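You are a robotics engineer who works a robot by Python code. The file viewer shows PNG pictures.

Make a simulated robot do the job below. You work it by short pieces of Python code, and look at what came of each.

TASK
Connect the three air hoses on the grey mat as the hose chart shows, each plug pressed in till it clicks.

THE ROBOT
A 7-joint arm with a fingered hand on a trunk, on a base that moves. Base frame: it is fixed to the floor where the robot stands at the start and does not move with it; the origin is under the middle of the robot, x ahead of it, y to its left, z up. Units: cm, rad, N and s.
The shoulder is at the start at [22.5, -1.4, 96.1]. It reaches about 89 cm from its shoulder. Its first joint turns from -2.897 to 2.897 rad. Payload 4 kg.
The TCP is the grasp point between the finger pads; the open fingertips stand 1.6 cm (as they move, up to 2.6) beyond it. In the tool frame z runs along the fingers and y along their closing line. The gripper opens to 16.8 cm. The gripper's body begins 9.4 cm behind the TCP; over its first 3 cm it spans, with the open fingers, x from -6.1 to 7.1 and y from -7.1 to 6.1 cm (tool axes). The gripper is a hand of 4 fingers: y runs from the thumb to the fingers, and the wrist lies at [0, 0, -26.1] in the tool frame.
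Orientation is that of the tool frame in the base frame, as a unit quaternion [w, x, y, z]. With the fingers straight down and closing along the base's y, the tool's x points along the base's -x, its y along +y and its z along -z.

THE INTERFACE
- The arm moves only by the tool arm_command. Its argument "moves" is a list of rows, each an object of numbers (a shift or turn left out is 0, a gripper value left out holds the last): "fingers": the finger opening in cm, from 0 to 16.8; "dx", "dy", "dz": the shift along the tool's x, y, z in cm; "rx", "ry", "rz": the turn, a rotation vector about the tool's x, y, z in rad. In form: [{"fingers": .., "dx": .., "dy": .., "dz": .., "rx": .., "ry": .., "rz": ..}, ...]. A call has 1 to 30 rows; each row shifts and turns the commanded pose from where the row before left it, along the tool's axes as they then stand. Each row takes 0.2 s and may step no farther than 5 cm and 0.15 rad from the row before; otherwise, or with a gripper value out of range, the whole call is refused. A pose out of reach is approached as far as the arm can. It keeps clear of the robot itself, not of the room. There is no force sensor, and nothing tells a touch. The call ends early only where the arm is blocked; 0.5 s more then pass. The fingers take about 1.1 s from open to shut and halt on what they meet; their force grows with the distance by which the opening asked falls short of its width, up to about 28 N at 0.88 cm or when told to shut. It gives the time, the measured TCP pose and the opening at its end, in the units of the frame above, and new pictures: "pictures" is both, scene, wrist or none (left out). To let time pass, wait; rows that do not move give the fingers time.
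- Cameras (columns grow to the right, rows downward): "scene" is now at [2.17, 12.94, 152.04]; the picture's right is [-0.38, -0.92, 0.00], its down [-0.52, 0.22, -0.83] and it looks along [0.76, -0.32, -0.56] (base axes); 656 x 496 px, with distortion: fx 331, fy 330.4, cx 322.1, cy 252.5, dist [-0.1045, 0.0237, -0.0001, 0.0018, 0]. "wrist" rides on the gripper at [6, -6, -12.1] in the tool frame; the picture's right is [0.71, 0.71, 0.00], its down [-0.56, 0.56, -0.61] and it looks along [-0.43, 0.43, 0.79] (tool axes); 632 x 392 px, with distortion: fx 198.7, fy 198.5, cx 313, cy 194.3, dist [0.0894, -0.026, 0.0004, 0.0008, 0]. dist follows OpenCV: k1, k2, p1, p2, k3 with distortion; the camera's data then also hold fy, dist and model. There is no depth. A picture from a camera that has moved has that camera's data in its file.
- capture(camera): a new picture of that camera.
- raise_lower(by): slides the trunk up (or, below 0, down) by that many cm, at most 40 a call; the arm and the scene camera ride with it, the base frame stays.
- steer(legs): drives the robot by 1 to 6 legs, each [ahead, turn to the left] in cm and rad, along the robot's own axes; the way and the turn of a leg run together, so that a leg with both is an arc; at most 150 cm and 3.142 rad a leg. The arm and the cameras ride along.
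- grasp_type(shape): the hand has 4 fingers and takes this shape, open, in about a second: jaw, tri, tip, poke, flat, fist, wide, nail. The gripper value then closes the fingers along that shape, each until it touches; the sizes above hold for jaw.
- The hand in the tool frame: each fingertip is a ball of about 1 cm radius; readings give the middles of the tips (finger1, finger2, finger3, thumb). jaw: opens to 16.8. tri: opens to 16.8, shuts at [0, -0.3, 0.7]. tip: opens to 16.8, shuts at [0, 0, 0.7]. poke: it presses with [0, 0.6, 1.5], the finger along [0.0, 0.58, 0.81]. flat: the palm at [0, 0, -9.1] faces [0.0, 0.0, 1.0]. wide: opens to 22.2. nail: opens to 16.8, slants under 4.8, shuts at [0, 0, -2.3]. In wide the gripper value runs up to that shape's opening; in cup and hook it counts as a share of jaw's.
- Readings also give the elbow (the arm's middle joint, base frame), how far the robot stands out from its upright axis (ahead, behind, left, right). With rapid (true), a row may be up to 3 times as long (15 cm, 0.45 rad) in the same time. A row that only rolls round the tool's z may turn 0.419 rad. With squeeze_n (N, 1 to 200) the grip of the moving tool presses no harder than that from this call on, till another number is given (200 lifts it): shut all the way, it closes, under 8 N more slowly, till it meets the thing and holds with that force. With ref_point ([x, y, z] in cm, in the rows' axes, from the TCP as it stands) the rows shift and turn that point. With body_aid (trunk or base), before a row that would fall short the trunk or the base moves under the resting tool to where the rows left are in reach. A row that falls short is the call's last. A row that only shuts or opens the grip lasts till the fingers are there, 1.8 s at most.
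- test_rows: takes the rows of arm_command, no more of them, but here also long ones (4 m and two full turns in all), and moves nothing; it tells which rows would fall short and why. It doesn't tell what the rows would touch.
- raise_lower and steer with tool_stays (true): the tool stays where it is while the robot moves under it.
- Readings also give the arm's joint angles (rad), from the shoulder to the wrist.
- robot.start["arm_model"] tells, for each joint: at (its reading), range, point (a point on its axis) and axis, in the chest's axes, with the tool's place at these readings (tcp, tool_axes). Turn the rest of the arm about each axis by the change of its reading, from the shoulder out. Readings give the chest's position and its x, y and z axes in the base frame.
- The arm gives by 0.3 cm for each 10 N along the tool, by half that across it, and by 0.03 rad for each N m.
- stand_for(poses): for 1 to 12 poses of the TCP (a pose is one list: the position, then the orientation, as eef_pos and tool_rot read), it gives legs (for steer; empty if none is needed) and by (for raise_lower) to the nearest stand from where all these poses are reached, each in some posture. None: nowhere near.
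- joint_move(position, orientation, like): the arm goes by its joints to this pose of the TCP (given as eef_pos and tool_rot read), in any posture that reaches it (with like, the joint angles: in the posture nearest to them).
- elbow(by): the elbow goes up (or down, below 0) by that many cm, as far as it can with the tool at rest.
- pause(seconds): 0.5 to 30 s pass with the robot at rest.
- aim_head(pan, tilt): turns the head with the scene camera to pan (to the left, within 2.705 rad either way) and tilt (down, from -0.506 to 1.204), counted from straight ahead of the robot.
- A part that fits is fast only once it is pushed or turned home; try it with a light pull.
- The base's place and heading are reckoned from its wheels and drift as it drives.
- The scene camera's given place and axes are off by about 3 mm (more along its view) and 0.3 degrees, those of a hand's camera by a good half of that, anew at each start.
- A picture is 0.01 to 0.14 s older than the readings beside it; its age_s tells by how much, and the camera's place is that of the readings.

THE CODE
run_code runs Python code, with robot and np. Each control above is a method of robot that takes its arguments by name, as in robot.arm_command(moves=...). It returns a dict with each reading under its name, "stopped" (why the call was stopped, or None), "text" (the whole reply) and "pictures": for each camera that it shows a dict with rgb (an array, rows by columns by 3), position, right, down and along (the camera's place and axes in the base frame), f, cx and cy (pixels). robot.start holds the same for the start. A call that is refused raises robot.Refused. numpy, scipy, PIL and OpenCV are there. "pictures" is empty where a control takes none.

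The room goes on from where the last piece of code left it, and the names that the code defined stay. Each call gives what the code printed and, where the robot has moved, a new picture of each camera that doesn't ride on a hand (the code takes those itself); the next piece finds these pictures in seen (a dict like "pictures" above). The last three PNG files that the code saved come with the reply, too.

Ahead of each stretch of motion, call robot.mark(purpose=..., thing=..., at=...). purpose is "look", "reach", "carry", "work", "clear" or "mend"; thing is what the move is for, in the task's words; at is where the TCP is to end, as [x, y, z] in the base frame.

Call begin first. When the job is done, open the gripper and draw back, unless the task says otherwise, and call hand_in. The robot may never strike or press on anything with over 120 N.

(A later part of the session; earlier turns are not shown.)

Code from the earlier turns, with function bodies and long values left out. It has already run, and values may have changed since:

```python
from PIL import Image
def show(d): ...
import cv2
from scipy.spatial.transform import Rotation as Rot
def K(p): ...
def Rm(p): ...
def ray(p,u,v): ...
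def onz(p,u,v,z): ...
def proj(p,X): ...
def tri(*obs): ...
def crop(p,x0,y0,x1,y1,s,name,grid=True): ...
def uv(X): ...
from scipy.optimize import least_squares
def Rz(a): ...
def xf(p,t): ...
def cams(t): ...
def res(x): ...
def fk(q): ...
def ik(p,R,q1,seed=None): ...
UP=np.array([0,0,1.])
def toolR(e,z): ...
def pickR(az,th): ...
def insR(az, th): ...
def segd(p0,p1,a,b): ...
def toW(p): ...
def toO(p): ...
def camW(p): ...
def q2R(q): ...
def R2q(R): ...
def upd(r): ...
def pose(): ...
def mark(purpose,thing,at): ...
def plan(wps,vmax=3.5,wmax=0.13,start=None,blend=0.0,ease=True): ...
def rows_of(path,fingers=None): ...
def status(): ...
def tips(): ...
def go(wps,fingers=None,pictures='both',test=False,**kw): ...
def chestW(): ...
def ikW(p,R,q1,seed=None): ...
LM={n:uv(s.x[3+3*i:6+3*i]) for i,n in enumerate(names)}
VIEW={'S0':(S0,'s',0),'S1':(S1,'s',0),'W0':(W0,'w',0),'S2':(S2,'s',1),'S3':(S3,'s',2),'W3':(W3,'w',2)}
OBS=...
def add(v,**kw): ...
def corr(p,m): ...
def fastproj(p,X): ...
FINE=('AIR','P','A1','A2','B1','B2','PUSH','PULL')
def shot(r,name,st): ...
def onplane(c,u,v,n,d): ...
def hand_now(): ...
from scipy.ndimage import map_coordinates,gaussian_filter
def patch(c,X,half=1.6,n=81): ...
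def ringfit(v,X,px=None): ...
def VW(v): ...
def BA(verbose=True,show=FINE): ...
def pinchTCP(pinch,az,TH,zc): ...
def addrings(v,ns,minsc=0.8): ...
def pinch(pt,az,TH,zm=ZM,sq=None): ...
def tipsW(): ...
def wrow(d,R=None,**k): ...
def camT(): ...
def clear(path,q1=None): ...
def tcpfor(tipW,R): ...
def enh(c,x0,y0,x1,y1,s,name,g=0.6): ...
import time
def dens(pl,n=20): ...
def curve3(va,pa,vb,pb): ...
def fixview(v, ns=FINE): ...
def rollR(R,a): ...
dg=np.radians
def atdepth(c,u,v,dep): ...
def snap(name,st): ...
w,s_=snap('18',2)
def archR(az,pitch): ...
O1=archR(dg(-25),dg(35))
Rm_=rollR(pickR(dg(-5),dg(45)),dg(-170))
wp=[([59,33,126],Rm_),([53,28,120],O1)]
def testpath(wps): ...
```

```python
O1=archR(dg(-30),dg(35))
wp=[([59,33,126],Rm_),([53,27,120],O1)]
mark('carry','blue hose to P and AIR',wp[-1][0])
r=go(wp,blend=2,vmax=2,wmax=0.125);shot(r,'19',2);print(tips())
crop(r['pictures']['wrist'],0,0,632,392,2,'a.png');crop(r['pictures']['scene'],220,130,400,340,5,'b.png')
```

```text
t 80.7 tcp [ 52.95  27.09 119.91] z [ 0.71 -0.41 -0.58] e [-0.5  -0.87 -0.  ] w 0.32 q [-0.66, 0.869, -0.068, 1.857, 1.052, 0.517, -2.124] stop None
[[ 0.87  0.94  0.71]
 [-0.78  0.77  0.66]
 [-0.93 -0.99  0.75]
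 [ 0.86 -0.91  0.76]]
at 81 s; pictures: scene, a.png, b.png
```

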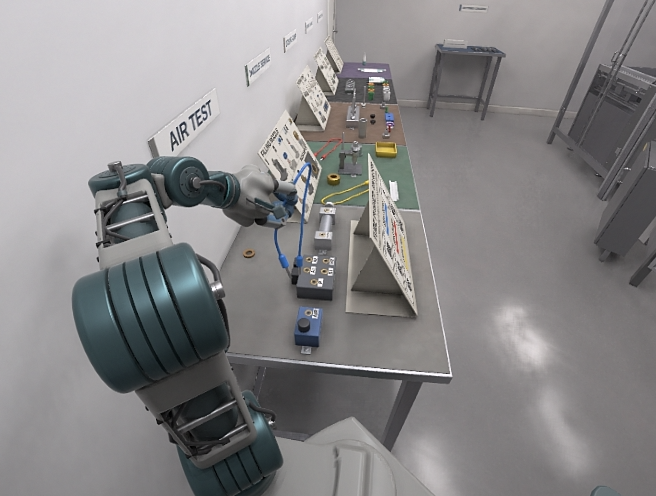

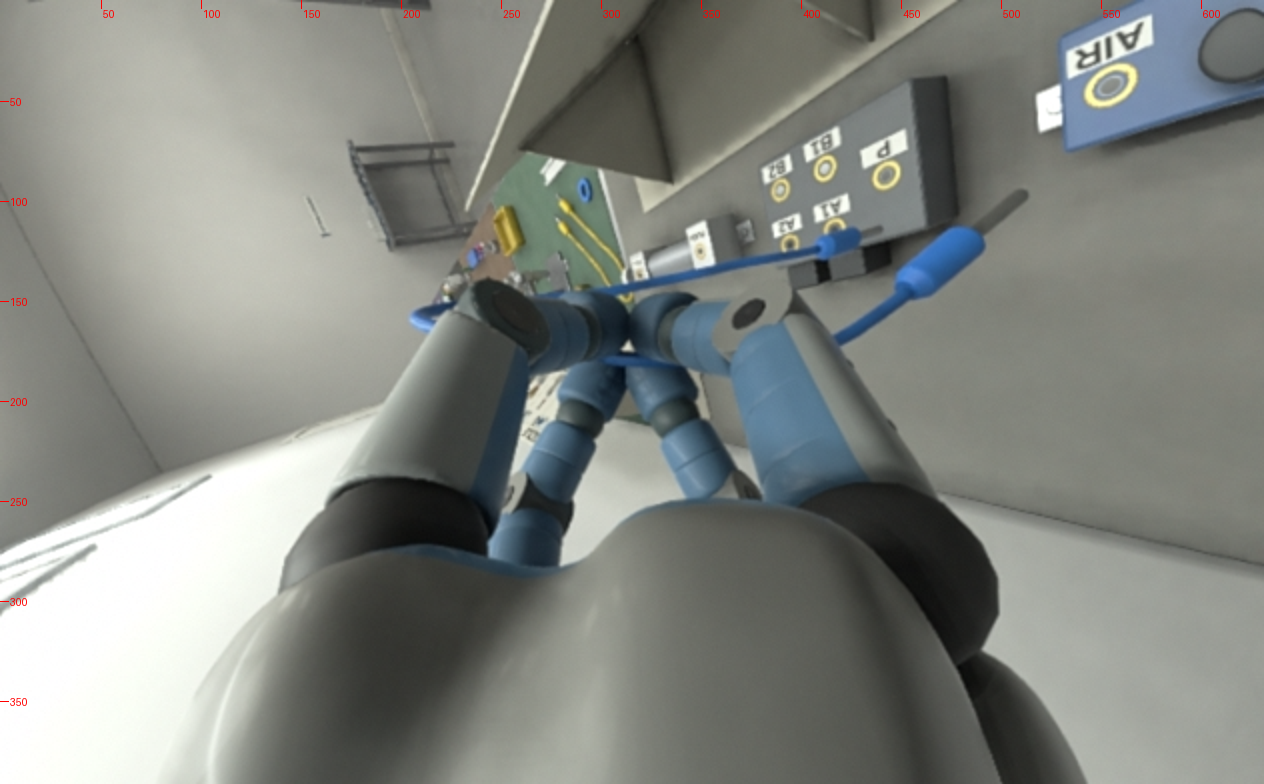

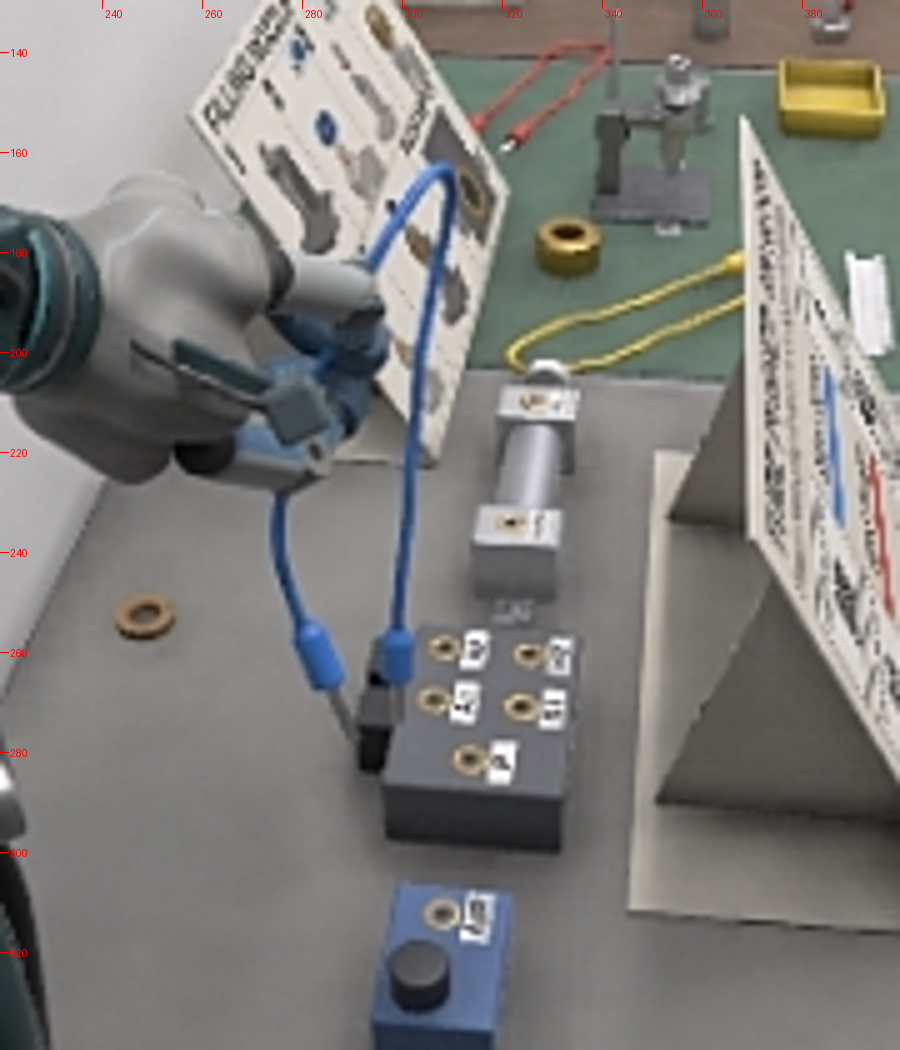

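```python
w,s_=snap('20',2)
addrings('W20',['AIR','P','B1','B2'],0.8);addrings('S20',['AIR','P','A1','A2','B1','B2'],0.5);fixview('W20');fixview('S20')
w,s_=VW('W20'),VW('S20')
def duo(items,name):
    ims=[]
    for c,(u,v),hw,s in items:
        u=int(round(u));v=int(round(v));H_,W_=c['rgb'].shape[:2]
        x0=min(max(0,u-hw),W_-2*hw);y0=min(max(0,v-hw),H_-2*hw)
        ims.append(enh(c,x0,y0,x0+2*hw,y0+2*hw,s,'tmp.jpg',0.75))
    out=Image.new('RGB',(sum(i.width for i in ims),max(i.height for i in ims)));x=0
    for i in ims: out.paste(i,(x,0));x+=i.width
    out.save(name)
duo([(w,(425,118),25,14),(s_,(293,266),22,16)],'a.png');duo([(w,(482,120),40,9)],'b.png')
```

```text
AIR [555.5  42.4] [ 1.57 -1.15] 0.89
P [443.12  86.64] [ 0.38 -0.9 ] 0.96
B1 [412.47  82.91] [ 0.03 -0.93] 0.94
B2 [390.11  93.68] [ 0.09 -0.85] 0.89
AIR [308.12 312.34] [ 0.1  -0.01] 0.47
P [313.52 281.41] [ 0.12 -0.1 ] 0.68
A1 [306.37 269.5 ] [ 0.05 -0.1 ] 0.55
A2 [308.58 259.1 ] [ 0.11 -0.08] 0.53
B1 [323.85 270.91] [ 0.11 -0.05] 0.67
B2 [325.46 260.49] [0.12 0.07] 0.48
at 83 s; pictures: a.png, b.png
```

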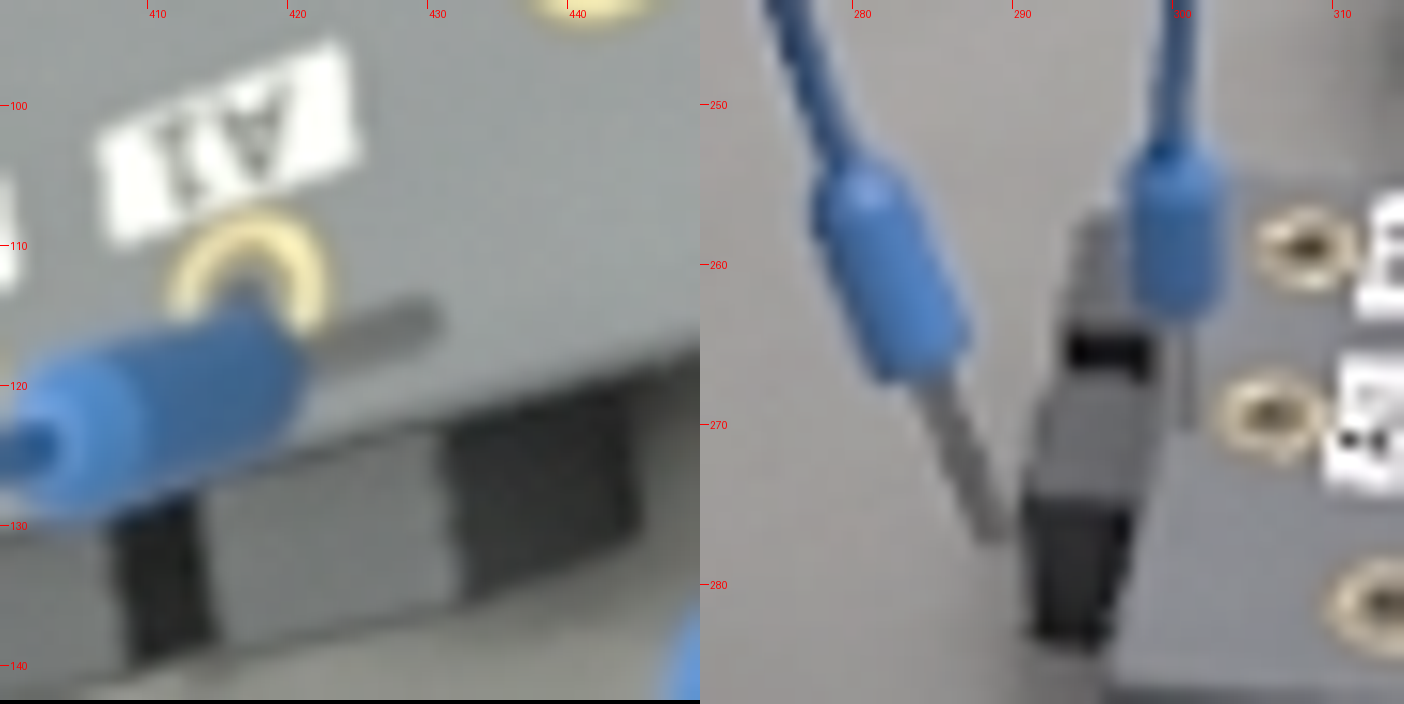

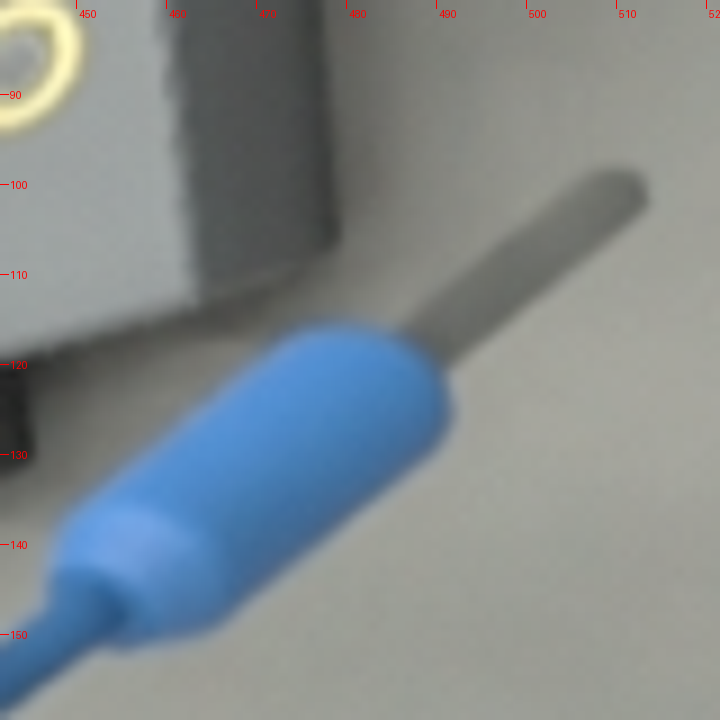

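```python
def blueness(c):
    a=c['rgb'].astype(float);return (a[...,2]-a[...,0])/(a.sum(-1)/3+20)
def centroid(c,u,v,hw,thr=0.55):
    from scipy.ndimage import binary_opening
    b=blueness(c)[v-hw:v+hw,u-hw:u+hw];m=binary_opening(b>thr,np.ones((6,6)));yy,xx=np.nonzero(m);return xx.mean()+u-hw,yy.mean()+v-hw
for i in range(8):
    c=robot.capture(camera='wrist')['pictures']['wrist'];print(np.round(centroid(c,415,120,24),1),np.round(centroid(c,475,130,28),1))
    time.sleep(0.25)
```

```text
[410.  122.1] [468.6 133.6]
[410. 122.] [468.5 133.5]
[409.7 122.1] [468.6 133.6]
[409.7 122.1] [468.6 133.6]
[410. 122.] [468.6 133.5]
[410. 122.] [468.6 133.5]
[410. 122.] [468.6 133.6]
[409.7 122.1] [468.6 133.5]
at 83 s; pictures: none, as the robot has not moved
```

```python
LS,LB,LT,RS,RB,RT_,RH=3.0,2.4,0.6,0.3,0.77,0.47,0.3
def circ(c0,d,r,n=20):
    a=np.cross(d,[0.3,0.5,0.81]);a/=np.linalg.norm(a);b=np.cross(d,a);t=np.linspace(0,2*np.pi,n,endpoint=False)[:,None];return c0+r*(np.cos(t)*a+np.sin(t)*b)
def plugparts(tip,d,stub=1.0):
    f=tip-LS*d
    body=np.vstack([circ(f,d,RB-0.06),circ(f-0.08*d,d,RB),circ(f-LB*d,d,RB),circ(f-(LB+LT)*d,d,RT_)])
    hose=np.vstack([circ(f-(LB+LT)*d,d,RH),circ(f-(LB+LT+stub)*d,d,RH)])
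    stem=np.vstack([circ(f,d,RS),circ(tip-0.25*d,d,RS),circ(tip,d,0.15)])
    return body,hose,stem
def softmask(c,parts,box,ss=8,blur=0.7):
    x0,y0,x1,y1=box;im=np.zeros(((y1-y0)*ss,(x1-x0)*ss),np.uint8)
    for P in parts:
        q=(fastproj(c,P)-[x0,y0]+0.5)*ss-0.5;h=cv2.convexHull(q.astype(np.float32))[:,0]
        cv2.fillConvexPoly(im,np.round(h*16).astype(np.int32),255,cv2.LINE_AA,4)
    return gaussian_filter(cv2.resize(im.astype(np.float32)/255,(x1-x0,y1-y0),interpolation=cv2.INTER_AREA),blur)
def colscore(c,col):
    a=c['rgb'].astype(float);r,g,b=a[...,0],a[...,1],a[...,2]
    x={'blue':b-r,'red':r-(g+b)/2,'yellow':(r+g)/2-b}[col];return x/(a.sum(-1)/3+40)
def plugfit(views,tip,d,col='blue',tips_px=None,verbose=True,prior=None):
    tip=np.array(tip,float);d=np.array(d,float)/np.linalg.norm(d);a=np.cross(d,[0.3,0.5,0.81]);a/=np.linalg.norm(a);b=np.cross(d,a)
    def dec(x):
        dd=d+x[3]*a+x[4]*b;dd/=np.linalg.norm(dd);return tip-4.3*d+x[:3]+4.3*dd,dd
    x=np.zeros(5)
    for it,(mg,bl) in enumerate(((7,2.0),(3,0.0))):
        data=[]
        for c in views:
            P=plugparts(*dec(x));q=fastproj(c,np.vstack(P[:2]));H_,W_=c['rgb'].shape[:2]
            box=(max(0,int(q[:,0].min())-mg),max(0,int(q[:,1].min())-mg),min(W_,int(q[:,0].max())+mg+1),min(H_,int(q[:,1].max())+mg+1))
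            sc=colscore(c,col)[box[1]:box[3],box[0]:box[2]];m0=softmask(c,P[:1],box)
            wt=np.clip(gaussian_filter(softmask(c,plugparts(*dec(x),0.01)[:1],box),1.5+bl)*12,0,1)
            hi=np.percentile(sc[m0>0.5],60 if it==0 else 30);lo=np.percentile(sc[(m0<0.05)],60)
            ob=np.clip((sc-lo)/(hi-lo),0,1);data.append((c,box,gaussian_filter(ob,bl) if bl else ob,wt))
        def f(x):
            T,dd=dec(x);P=plugparts(T,dd,2.5)[:2];out=[((softmask(c,P,box,blur=np.hypot(0.6,bl))-ob)*wt).ravel() for c,box,ob,wt in data]
            if tips_px:
                out+=[(fastproj(c,T-0.25*dd)[0]-px)*1.5 for c,px in zip(views,tips_px) if px is not None]
            if prior: out.append(prior(T,dd))
            return np.concatenate(out)
        def J(x):
            st=[.03,.03,.03,.015,.015];return np.stack([(f(x+np.eye(5)[i]*st[i])-f(x-np.eye(5)[i]*st[i]))/(2*st[i]) for i in range(5)],1)
        x=least_squares(f,x,J,loss='soft_l1',f_scale=0.4,max_nfev=20).x
    T,dd=dec(x)
    if verbose: print('tip',T,'dir',dd,'lean',round(np.degrees(np.arccos(-dd[2])),1))
    return T,dd
def overlay(views,plugs,name,hw=(34,22),size=680,extra=None):
    from PIL import ImageDraw
    ims=[]
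    for c,h in zip(views,hw):
        T,d=plugs[0];u,v=fastproj(c,T-2.6*d)[0];H_,W_=c['rgb'].shape[:2];s=size//(2*h)
        x0=min(max(0,int(u)-h),W_-2*h);y0=min(max(0,int(v)-h),H_-2*h)
        im=enh(c,x0,y0,x0+2*h,y0+2*h,s,'tmp.jpg',0.75);dr=ImageDraw.Draw(im)
        for T,d in plugs:
            for P in plugparts(T,d)[::2]:
                q=(fastproj(c,P)-[x0,y0]+0.5)*s;hh=cv2.convexHull(q.astype(np.float32))[:,0];dr.line([tuple(z) for z in np.vstack([hh,hh[:1]])],fill=(255,0,255),width=1)
        for X in extra or []:
            q=(fastproj(c,X)[0]-[x0,y0]+0.5)*s;dr.ellipse([q[0]-3,q[1]-3,q[0]+3,q[1]+3],fill=(0,255,0))
        ims.append(im)
    out=Image.new('RGB',(sum(i.width for i in ims),max(i.height for i in ims)));x=0
    for i in ims: out.paste(i,(x,0));x+=i.width
    out.save(name)
def look(name,st,ports=FINE):
    snap(name,st)
    for v,ms in(('W'+name,0.88),('S'+name,0.5)):
        c=VW(v);H_,W_=c['rgb'].shape[:2]
        for n in ports:
            if (LM[n]-c['position'])@c['along']<3: continue
            q=fastproj(c,LM[n])[0]
            if 8<q[0]<W_-8 and 8<q[1]<H_-8:
                px,sc=ringfit(v,LM[n])
                if sc>ms and np.linalg.norm(onz(c,*px,LM[n][2])-LM[n])<0.5: OBS[n][v]=px
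        fixview(v)
    print('rings',[[n for n in ports if v in OBS[n]] for v in('W'+name,'S'+name)])
    return VW('W'+name),VW('S'+name)
w,s_=look('21',2)
t1=tri((w,427,116),(s_,300.3,269.5))[0];r1=tri((w,400,124.5),(s_,299.8,253))[0]
t2=tri((w,509.7,101.8),(s_,288.7,276.5))[0];r2=tri((w,451.5,147),(s_,279.7,254.5))[0];print(t1,r1,t2,r2,np.linalg.norm(t2-r2))
P1=plugfit([w,s_],t1,t1-r1);P2=plugfit([w,s_],t2,t2-r2)
overlay([w,s_],[P1],'a.png',(24,18));overlay([w,s_],[P2],'b.png',(42,18))
```

```text
rings [['AIR', 'P', 'B1', 'B2'], ['P', 'A1', 'A2', 'B1']]
[58.64 25.29 95.08] [ 59.09  25.22 100.64] [ 47.17  25.8  103.96] [ 49.33  27.91 108.48] 5.436674890504915
tip [58.54 25.32 94.96] dir [-0.02  0.02 -1.  ] lean 1.7
tip [ 47.19  25.59 103.56] dir [-0.34 -0.38 -0.86] lean 30.4
at 83 s; pictures: a.png, b.png
```

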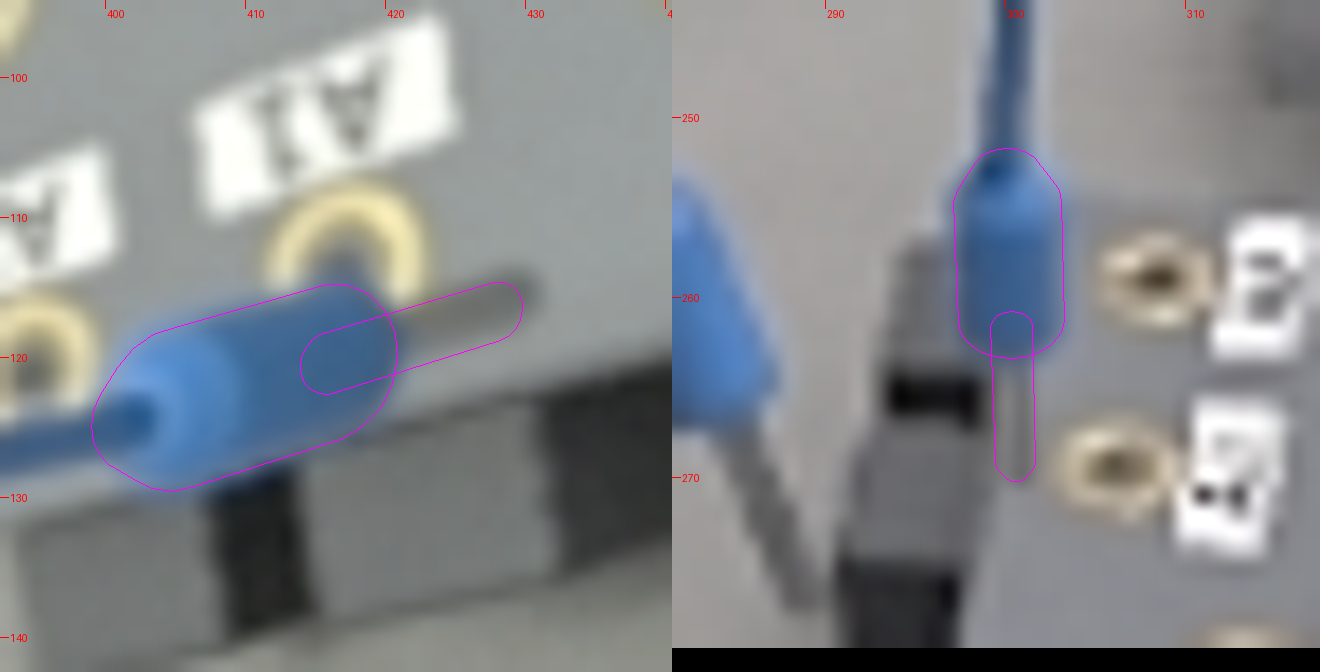

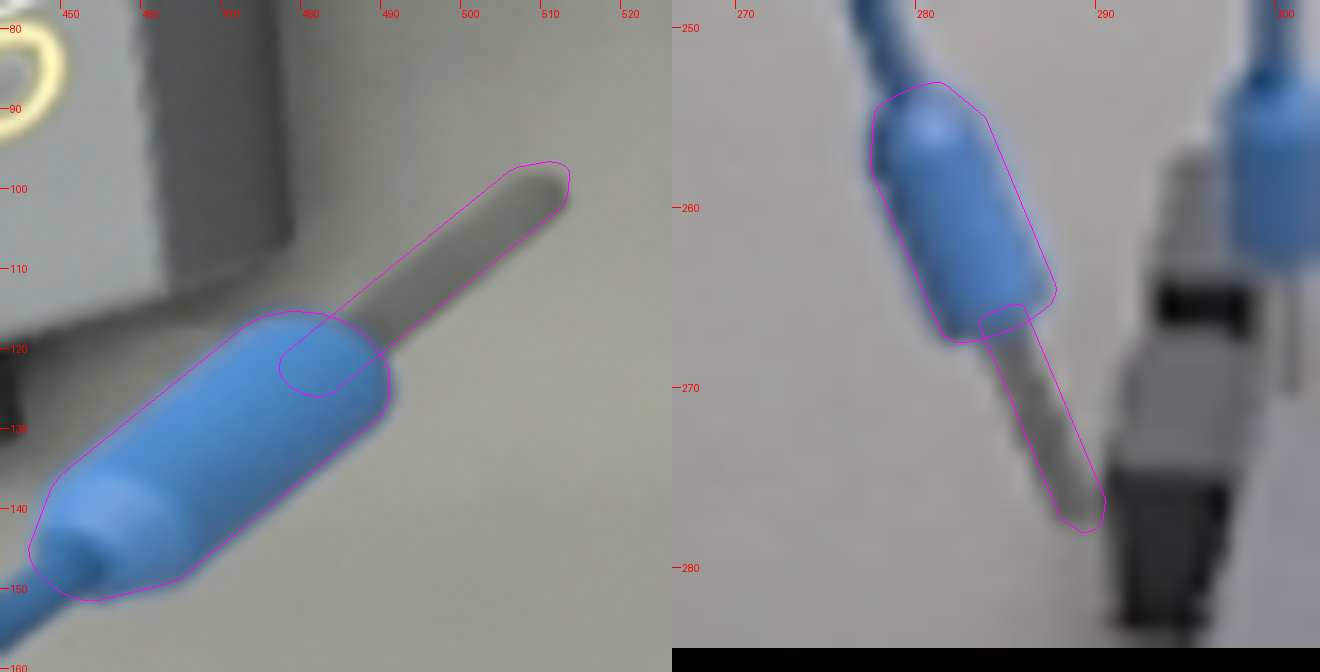

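```python
def glide(d,n=8,dR=None,fingers=None,pictures=None,about=None,**k):
    p,R=pose();t=np.linspace(0,1,n+1);s=t*t*(3-2*t);d=np.array(d,float)
    rv=np.zeros(3) if dR is None else np.array(dR,float);c=p if about is None else np.array(about,float)
    path=[]
    for x in s:
        Q=Rot.from_rotvec(rv*x).as_matrix();path.append((c+Q@(p-c)+d*x,Q@R))
    r=upd(robot.arm_command(moves=rows_of(path,fingers),**({'pictures':pictures} if pictures else {}),**k))
    if r['stopped']: print(r['text'])
    status();return r
def settle(maxt=3.0):
    a=robot.capture(camera='wrist')['pictures']['wrist']['rgb'].astype(float);t0=time.time();calm=0
    while time.time()-t0<maxt and calm<2:
        time.sleep(0.3);b=robot.capture(camera='wrist')['pictures']['wrist']['rgb'].astype(float)
        m=np.abs(gaussian_filter((a-b)[...,2]-(a-b)[...,0],1.5)).max();a=b;calm=calm+1 if m<8 else 0
    print('settled after',round(time.time()-t0,1),round(m,1))
d=LM['P']+[0,0,0.7]-P1[0]
mark('carry','blue hose plug to P',pose()[0]+d)
glide(d,9);settle()
w,s_=look('22',2)
P1=plugfit([w,s_],P1[0]+d,P1[1]);print('off',P1[0]-LM['P'])
overlay([w,s_],[P1],'a.png',(26,18),extra=[LM['P']])
```

```text
t 85.0 tcp [ 52.29  23.43 117.23] z [ 0.71 -0.4  -0.58] e [-0.5  -0.87  0.  ] w 0.32 q [-0.628, 0.955, -0.175, 2.065, 0.899, 0.433, -2.051] stop None
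settled after 4.9 94.7
rings [['AIR', 'A1', 'B1', 'B2'], ['P', 'A1', 'A2', 'B1']]
tip [57.86 21.72 91.9 ] dir [-0.06  0.02 -1.  ] lean 3.8
off [-0.15 -0.12  0.47]
at 86 s; pictures: scene, a.png
```

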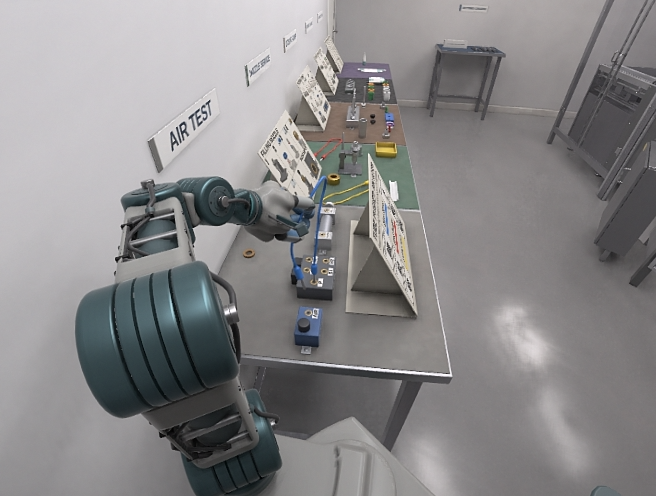

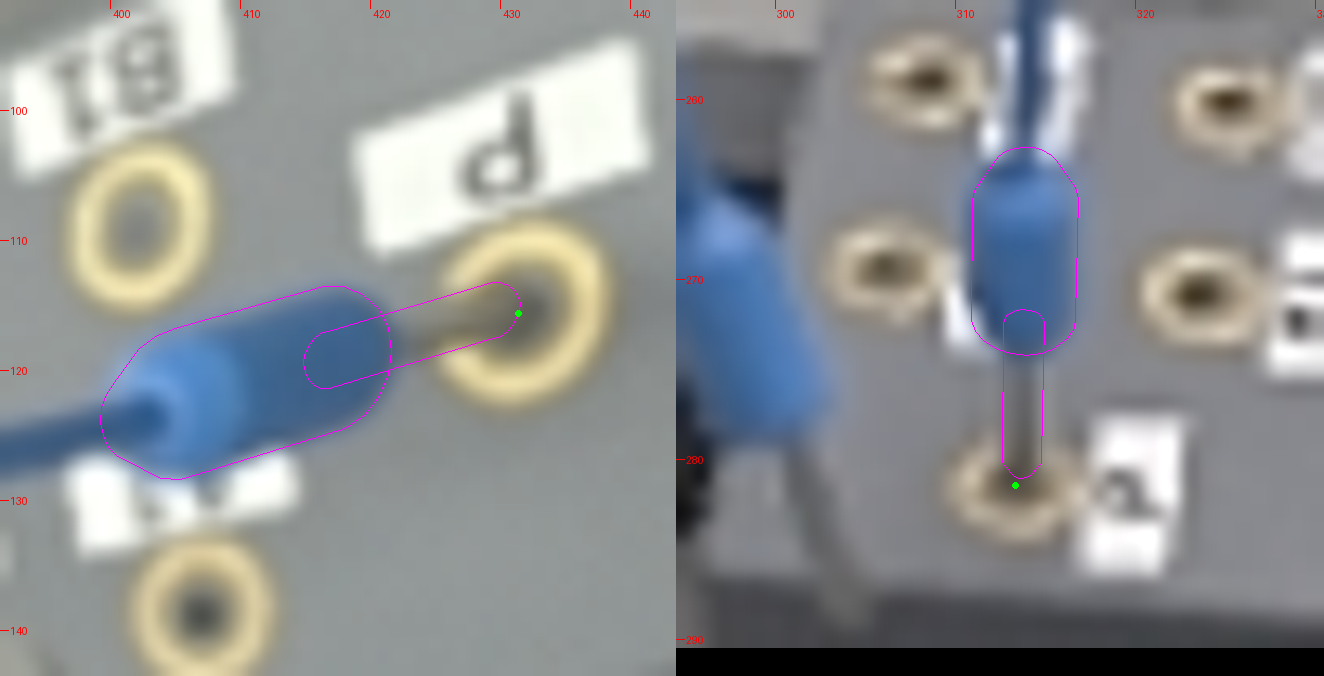

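```python
mark('carry','blue hose plug into P',pose()[0]+[0.15,0.12,-3.0])
p,R=pose()
rows=[wrow([0.08,0.06,-0.1]),wrow([0.07,0.06,-0.2]),wrow([0,0,-0.3]),wrow([0,0,-0.4]),wrow([0,0,-0.6]),wrow([0,0,-0.7]),wrow([0,0,-0.6]),wrow([0,0,-0.3])]
upd(robot.arm_command(moves=rows));status()
w,s_=look('23',2)
P1=plugfit([w,s_],P1[0]+[0.15,0.12,-2.5],P1[1]);print('off',P1[0]-LM['P'])
overlay([w,s_],[P1],'a.png',(30,20),extra=[LM['P']])
```

```text
t 87.8 tcp [ 52.48  23.55 113.87] z [ 0.71 -0.4  -0.58] e [-0.5  -0.87  0.  ] w 0.32 q [-0.628, 0.963, -0.147, 2.161, 0.852, 0.351, -1.951] stop None
rings [['AIR', 'B1'], ['P', 'B1']]
tip [58.31 21.94 90.47] dir [ 0.02  0.03 -1.  ] lean 2.0
off [ 0.3   0.1  -0.95]
at 88 s; pictures: scene, a.png
```

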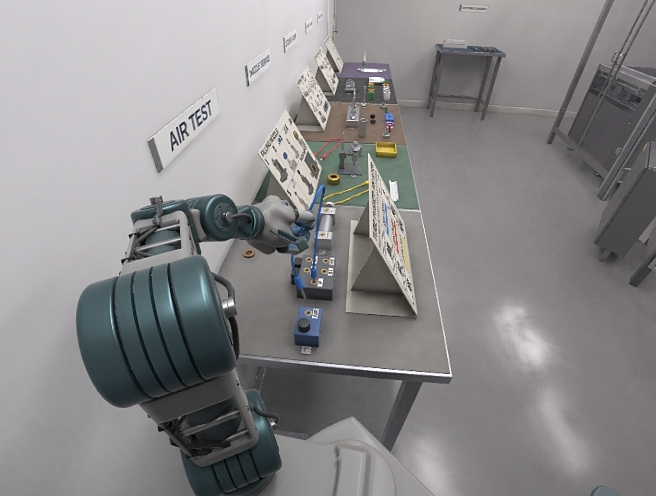

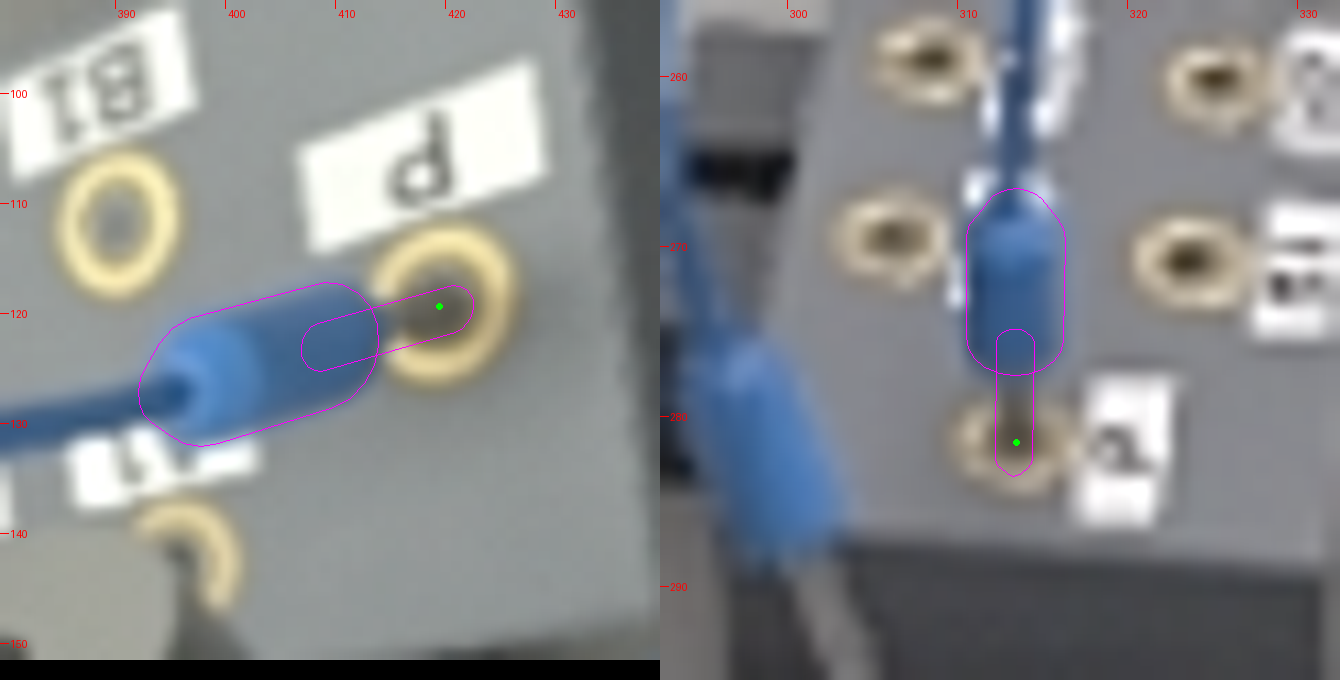

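```python
def axisprior(port,wt=30):
    def f(T,d):
        X=T+d*(port[2]-T[2])/d[2];return (X-port)[:2]*wt
    return f
P1=plugfit([w,s_],*P1,prior=axisprior(LM['P']));print('depth',LM['P'][2]-P1[0][2])
P2=plugfit([w,s_],P2[0]+[-0.47,-3.54,-6.04],P2[1]);overlay([w,s_],[P2],'b.png',(42,18))
ax=np.cross(P2[1],-UP);ax/=np.linalg.norm(ax);rv=ax*dg(15)
d=LM['AIR']+[0,0,1.5]-P2[0]
mark('carry','blue hose plug to AIR',P2[0]+d+Rot.from_rotvec(rv).apply(pose()[0]-P2[0]))
glide(d,9,dR=rv,about=P2[0]);time.sleep(1)
w,s_=look('24',2)
P2=plugfit([w,s_],P2[0]+d+[0,0,-0.3],Rot.from_rotvec(rv*0.7).apply(P2[1]));print('off',P2[0]-LM['AIR'])
overlay([w,s_],[P2],'a.png',(48,26),extra=[LM['AIR']]);crop(s_,260,180,380,350,6,'c.png')
```

```text
tip [58.01 21.85 90.75] dir [-0.01  0.01 -1.  ] lean 0.7
depth 0.6775653522451108
tip [46.74 22.28 97.53] dir [-0.35 -0.37 -0.86] lean 30.3
t 90.0 tcp [ 50.05  19.94 110.03] z [ 0.81 -0.3  -0.51] e [-0.47 -0.85 -0.25] w 0.32 q [-0.677, 1.297, -0.312, 2.508, 0.506, -0.005, -1.726] stop None
rings [['B1'], ['AIR', 'B1']]
tip [45.74 20.31 93.46] dir [-0.36 -0.35 -0.87] lean 30.1
off [-1.63 -1.51  2.07]
at 90 s; pictures: scene, b.png, a.png, c.png
```

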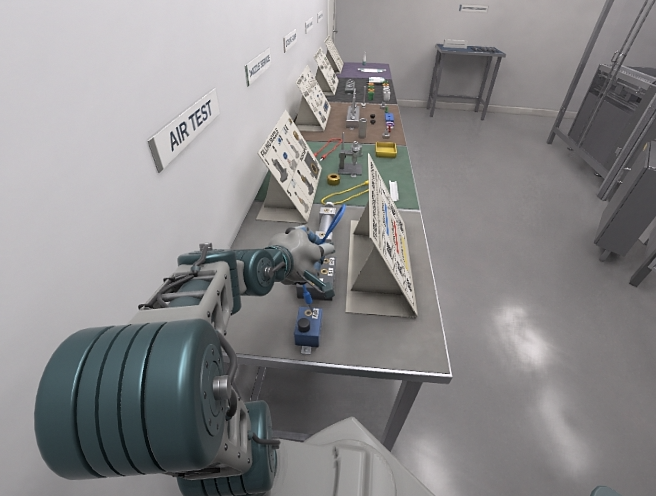

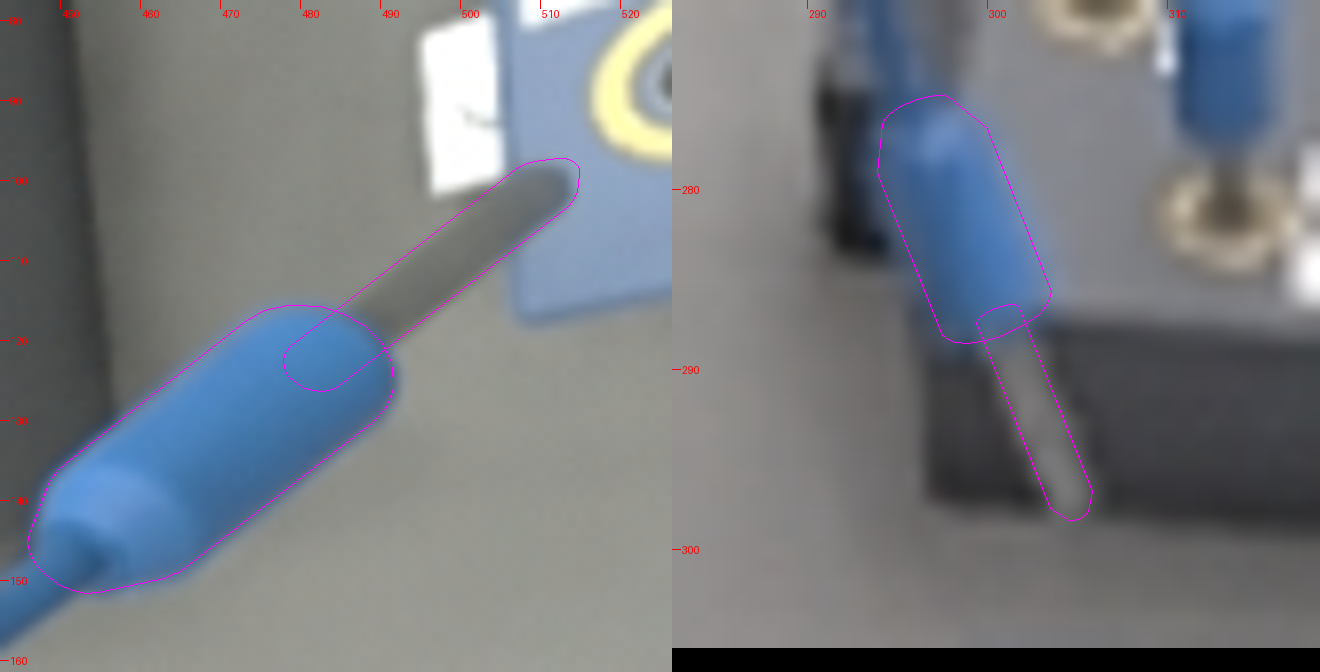

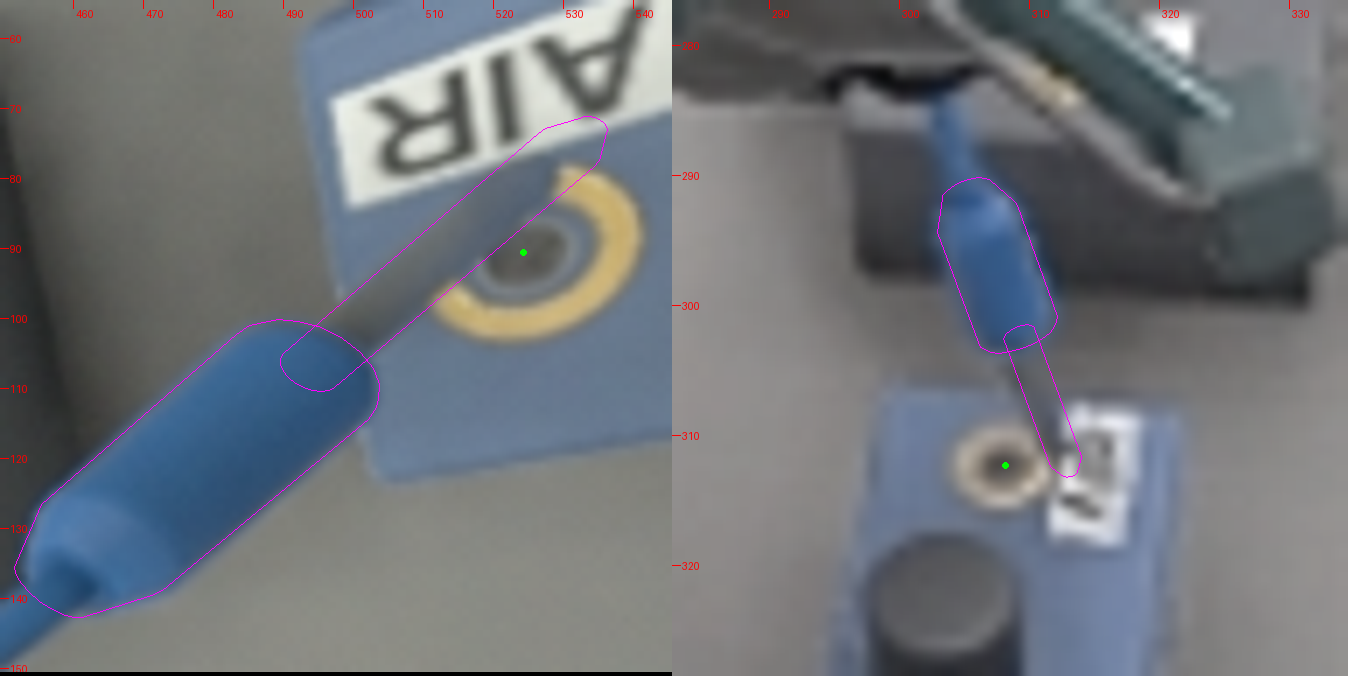

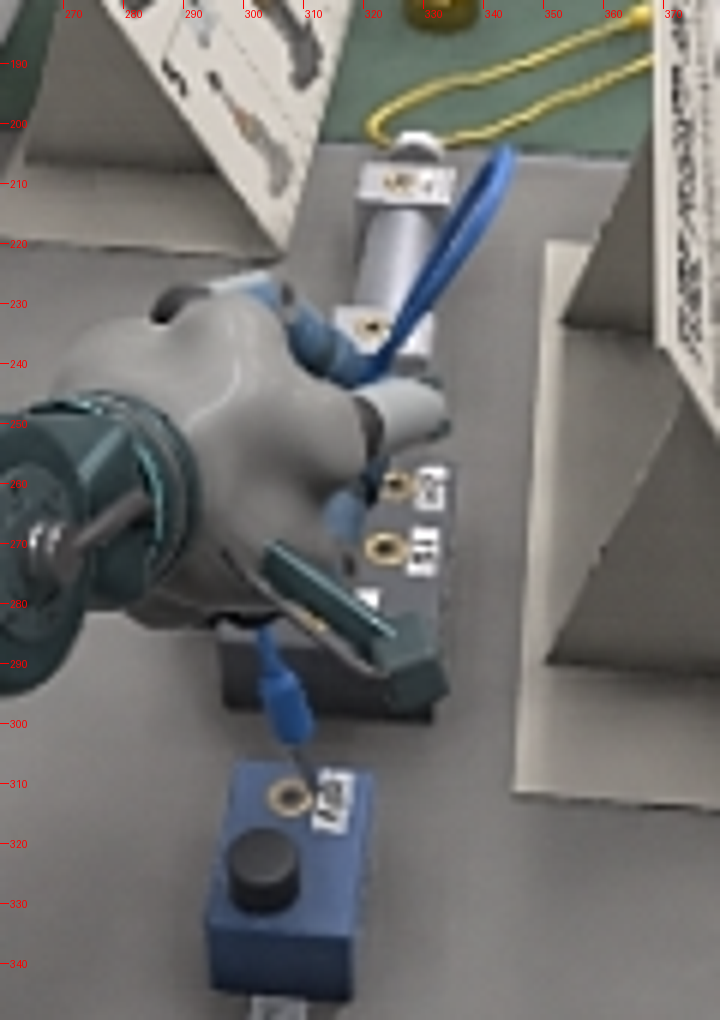

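```python
d=LM['AIR']+[0,0,0.5]-P2[0]
mark('carry','blue hose plug to AIR',pose()[0]+d)
glide(d,6);time.sleep(0.5)
w,s_=look('25',2)
P2=plugfit([w,s_],P2[0]+d,P2[1]);print('off',P2[0]-LM['AIR'])
overlay([w,s_],[P2],'a.png',(48,26),extra=[LM['AIR']]);crop(w,0,0,632,392,2,'c.png')
```

```text
t 91.5 tcp [ 51.83  21.47 108.43] z [ 0.81 -0.3  -0.51] e [-0.47 -0.85 -0.25] w 0.32 q [-0.744, 1.314, -0.152, 2.435, 0.548, -0.065, -1.656] stop None
rings [['B1'], ['AIR', 'B1']]
tip [48.01 22.07 91.84] dir [-0.19 -0.27 -0.94] lean 19.5
off [0.63 0.24 0.46]
at 92 s; pictures: scene, a.png, c.png
```

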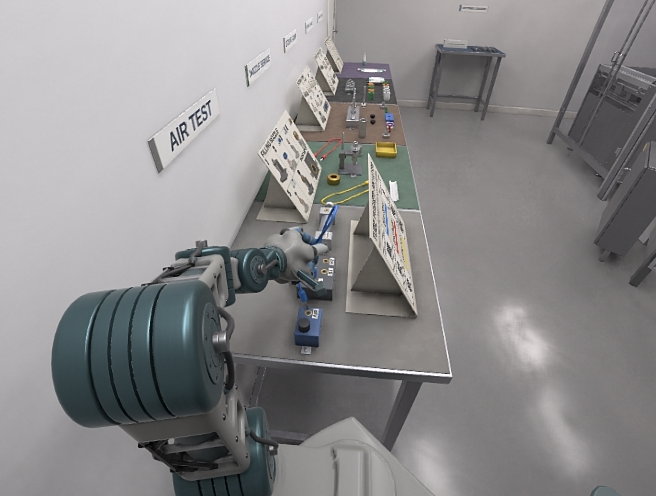

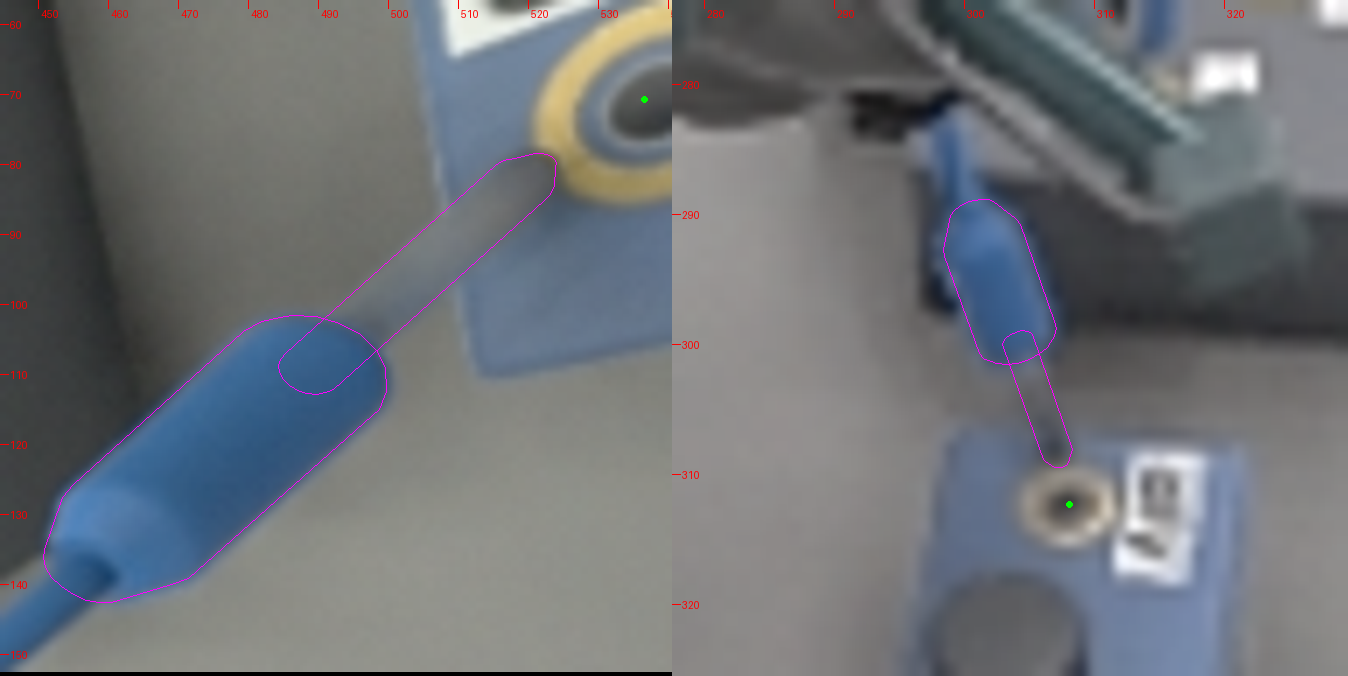

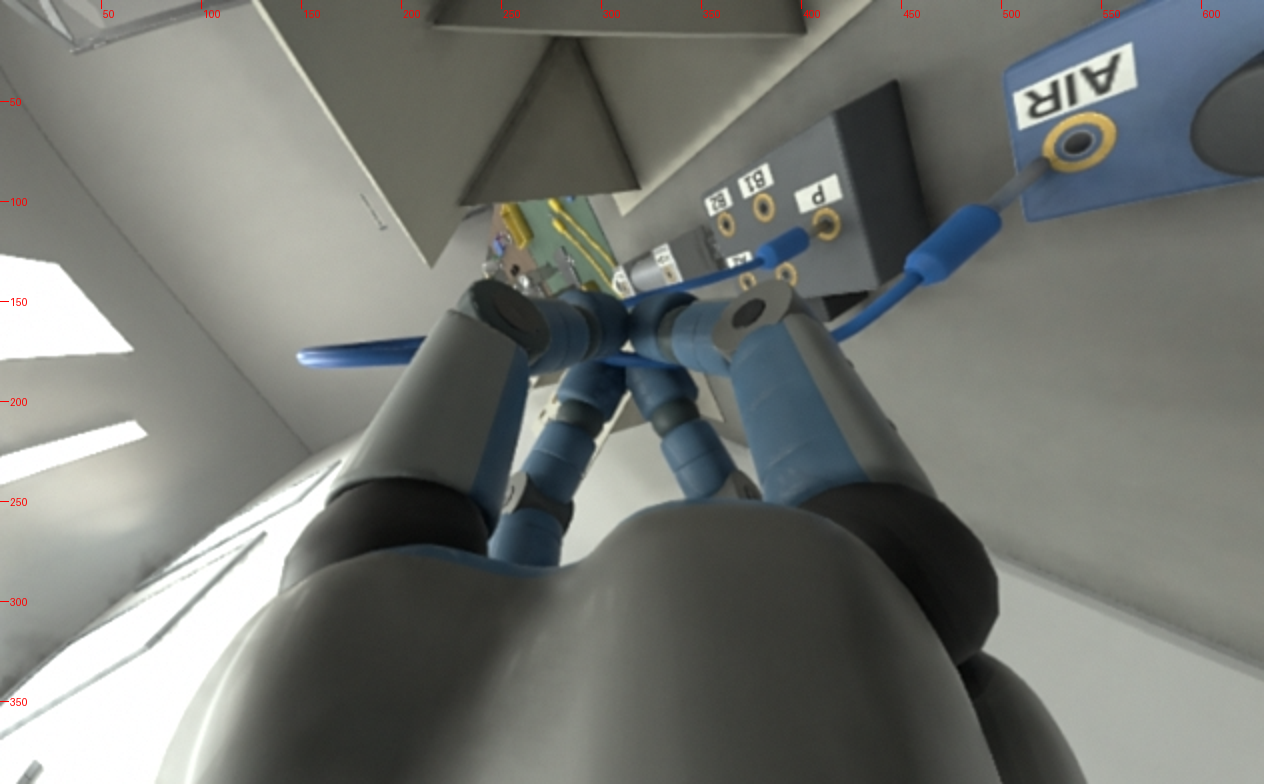

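```python
px,sc=ringfit('W25',LM['AIR']);print(px,sc,fastproj(w,LM['AIR']))
OBS['AIR']['W25']=px;fixview('W25');w=VW('W25')
print(tri((w,520,82),(s_,307.1,308.3)),tri((w,*px),(s_,308,312.3)))
P2=plugfit([w,s_],*P2,tips_px=[(520,82),(307.1,308.3)]);print('off',P2[0]-LM['AIR'])
```

```text
(np.float64(538.4550332646048), np.float64(71.18443715334891)) 0.8823317442521506 [[536.63  70.69]]
(array([48.1 , 22.11, 92.01]), [0.04, 0.04]) (array([47.34, 21.83, 91.43]), [0.0, 0.0])
tip [48.09 22.02 91.68] dir [-0.22 -0.28 -0.93] lean 21.1
off [0.71 0.19 0.3 ]
at 92 s; pictures: none, as the robot has not moved
```

```python
mark('carry','blue hose plug into AIR',pose()[0]+[-1.2,-0.9,-1.5])
rows=[wrow([-0.25,-0.07,0.1]),wrow([-0.35,-0.1,0]),wrow([-0.1,-0.03,-0.1]),wrow([0,0,-0.25]),wrow([0,0,-0.35]),wrow([-0.15,-0.2,-0.45]),wrow([-0.3,-0.4,-0.4])]
upd(robot.arm_command(moves=rows));status();time.sleep(0.5)
w,s_=look('26',2)
P2=plugfit([w,s_],LM['AIR']+[0,0,-0.4],[-0.15,-0.2,-0.95]);print('off',P2[0]-LM['AIR'])
overlay([w,s_],[P2],'a.png',(48,26),extra=[LM['AIR']])
```

```text
t 93.7 tcp [ 50.82  20.69 107.06] z [ 0.81 -0.3  -0.51] e [-0.47 -0.85 -0.25] w 0.32 q [-0.88, 1.496, -0.077, 2.417, 0.513, -0.133, -1.653] stop None
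rings [['B1'], ['B1']]
tip [46.9  21.65 91.23] dir [-0.24 -0.39 -0.89] lean 27.2
off [-0.47 -0.17 -0.16]
at 94 s; pictures: scene, a.png
```

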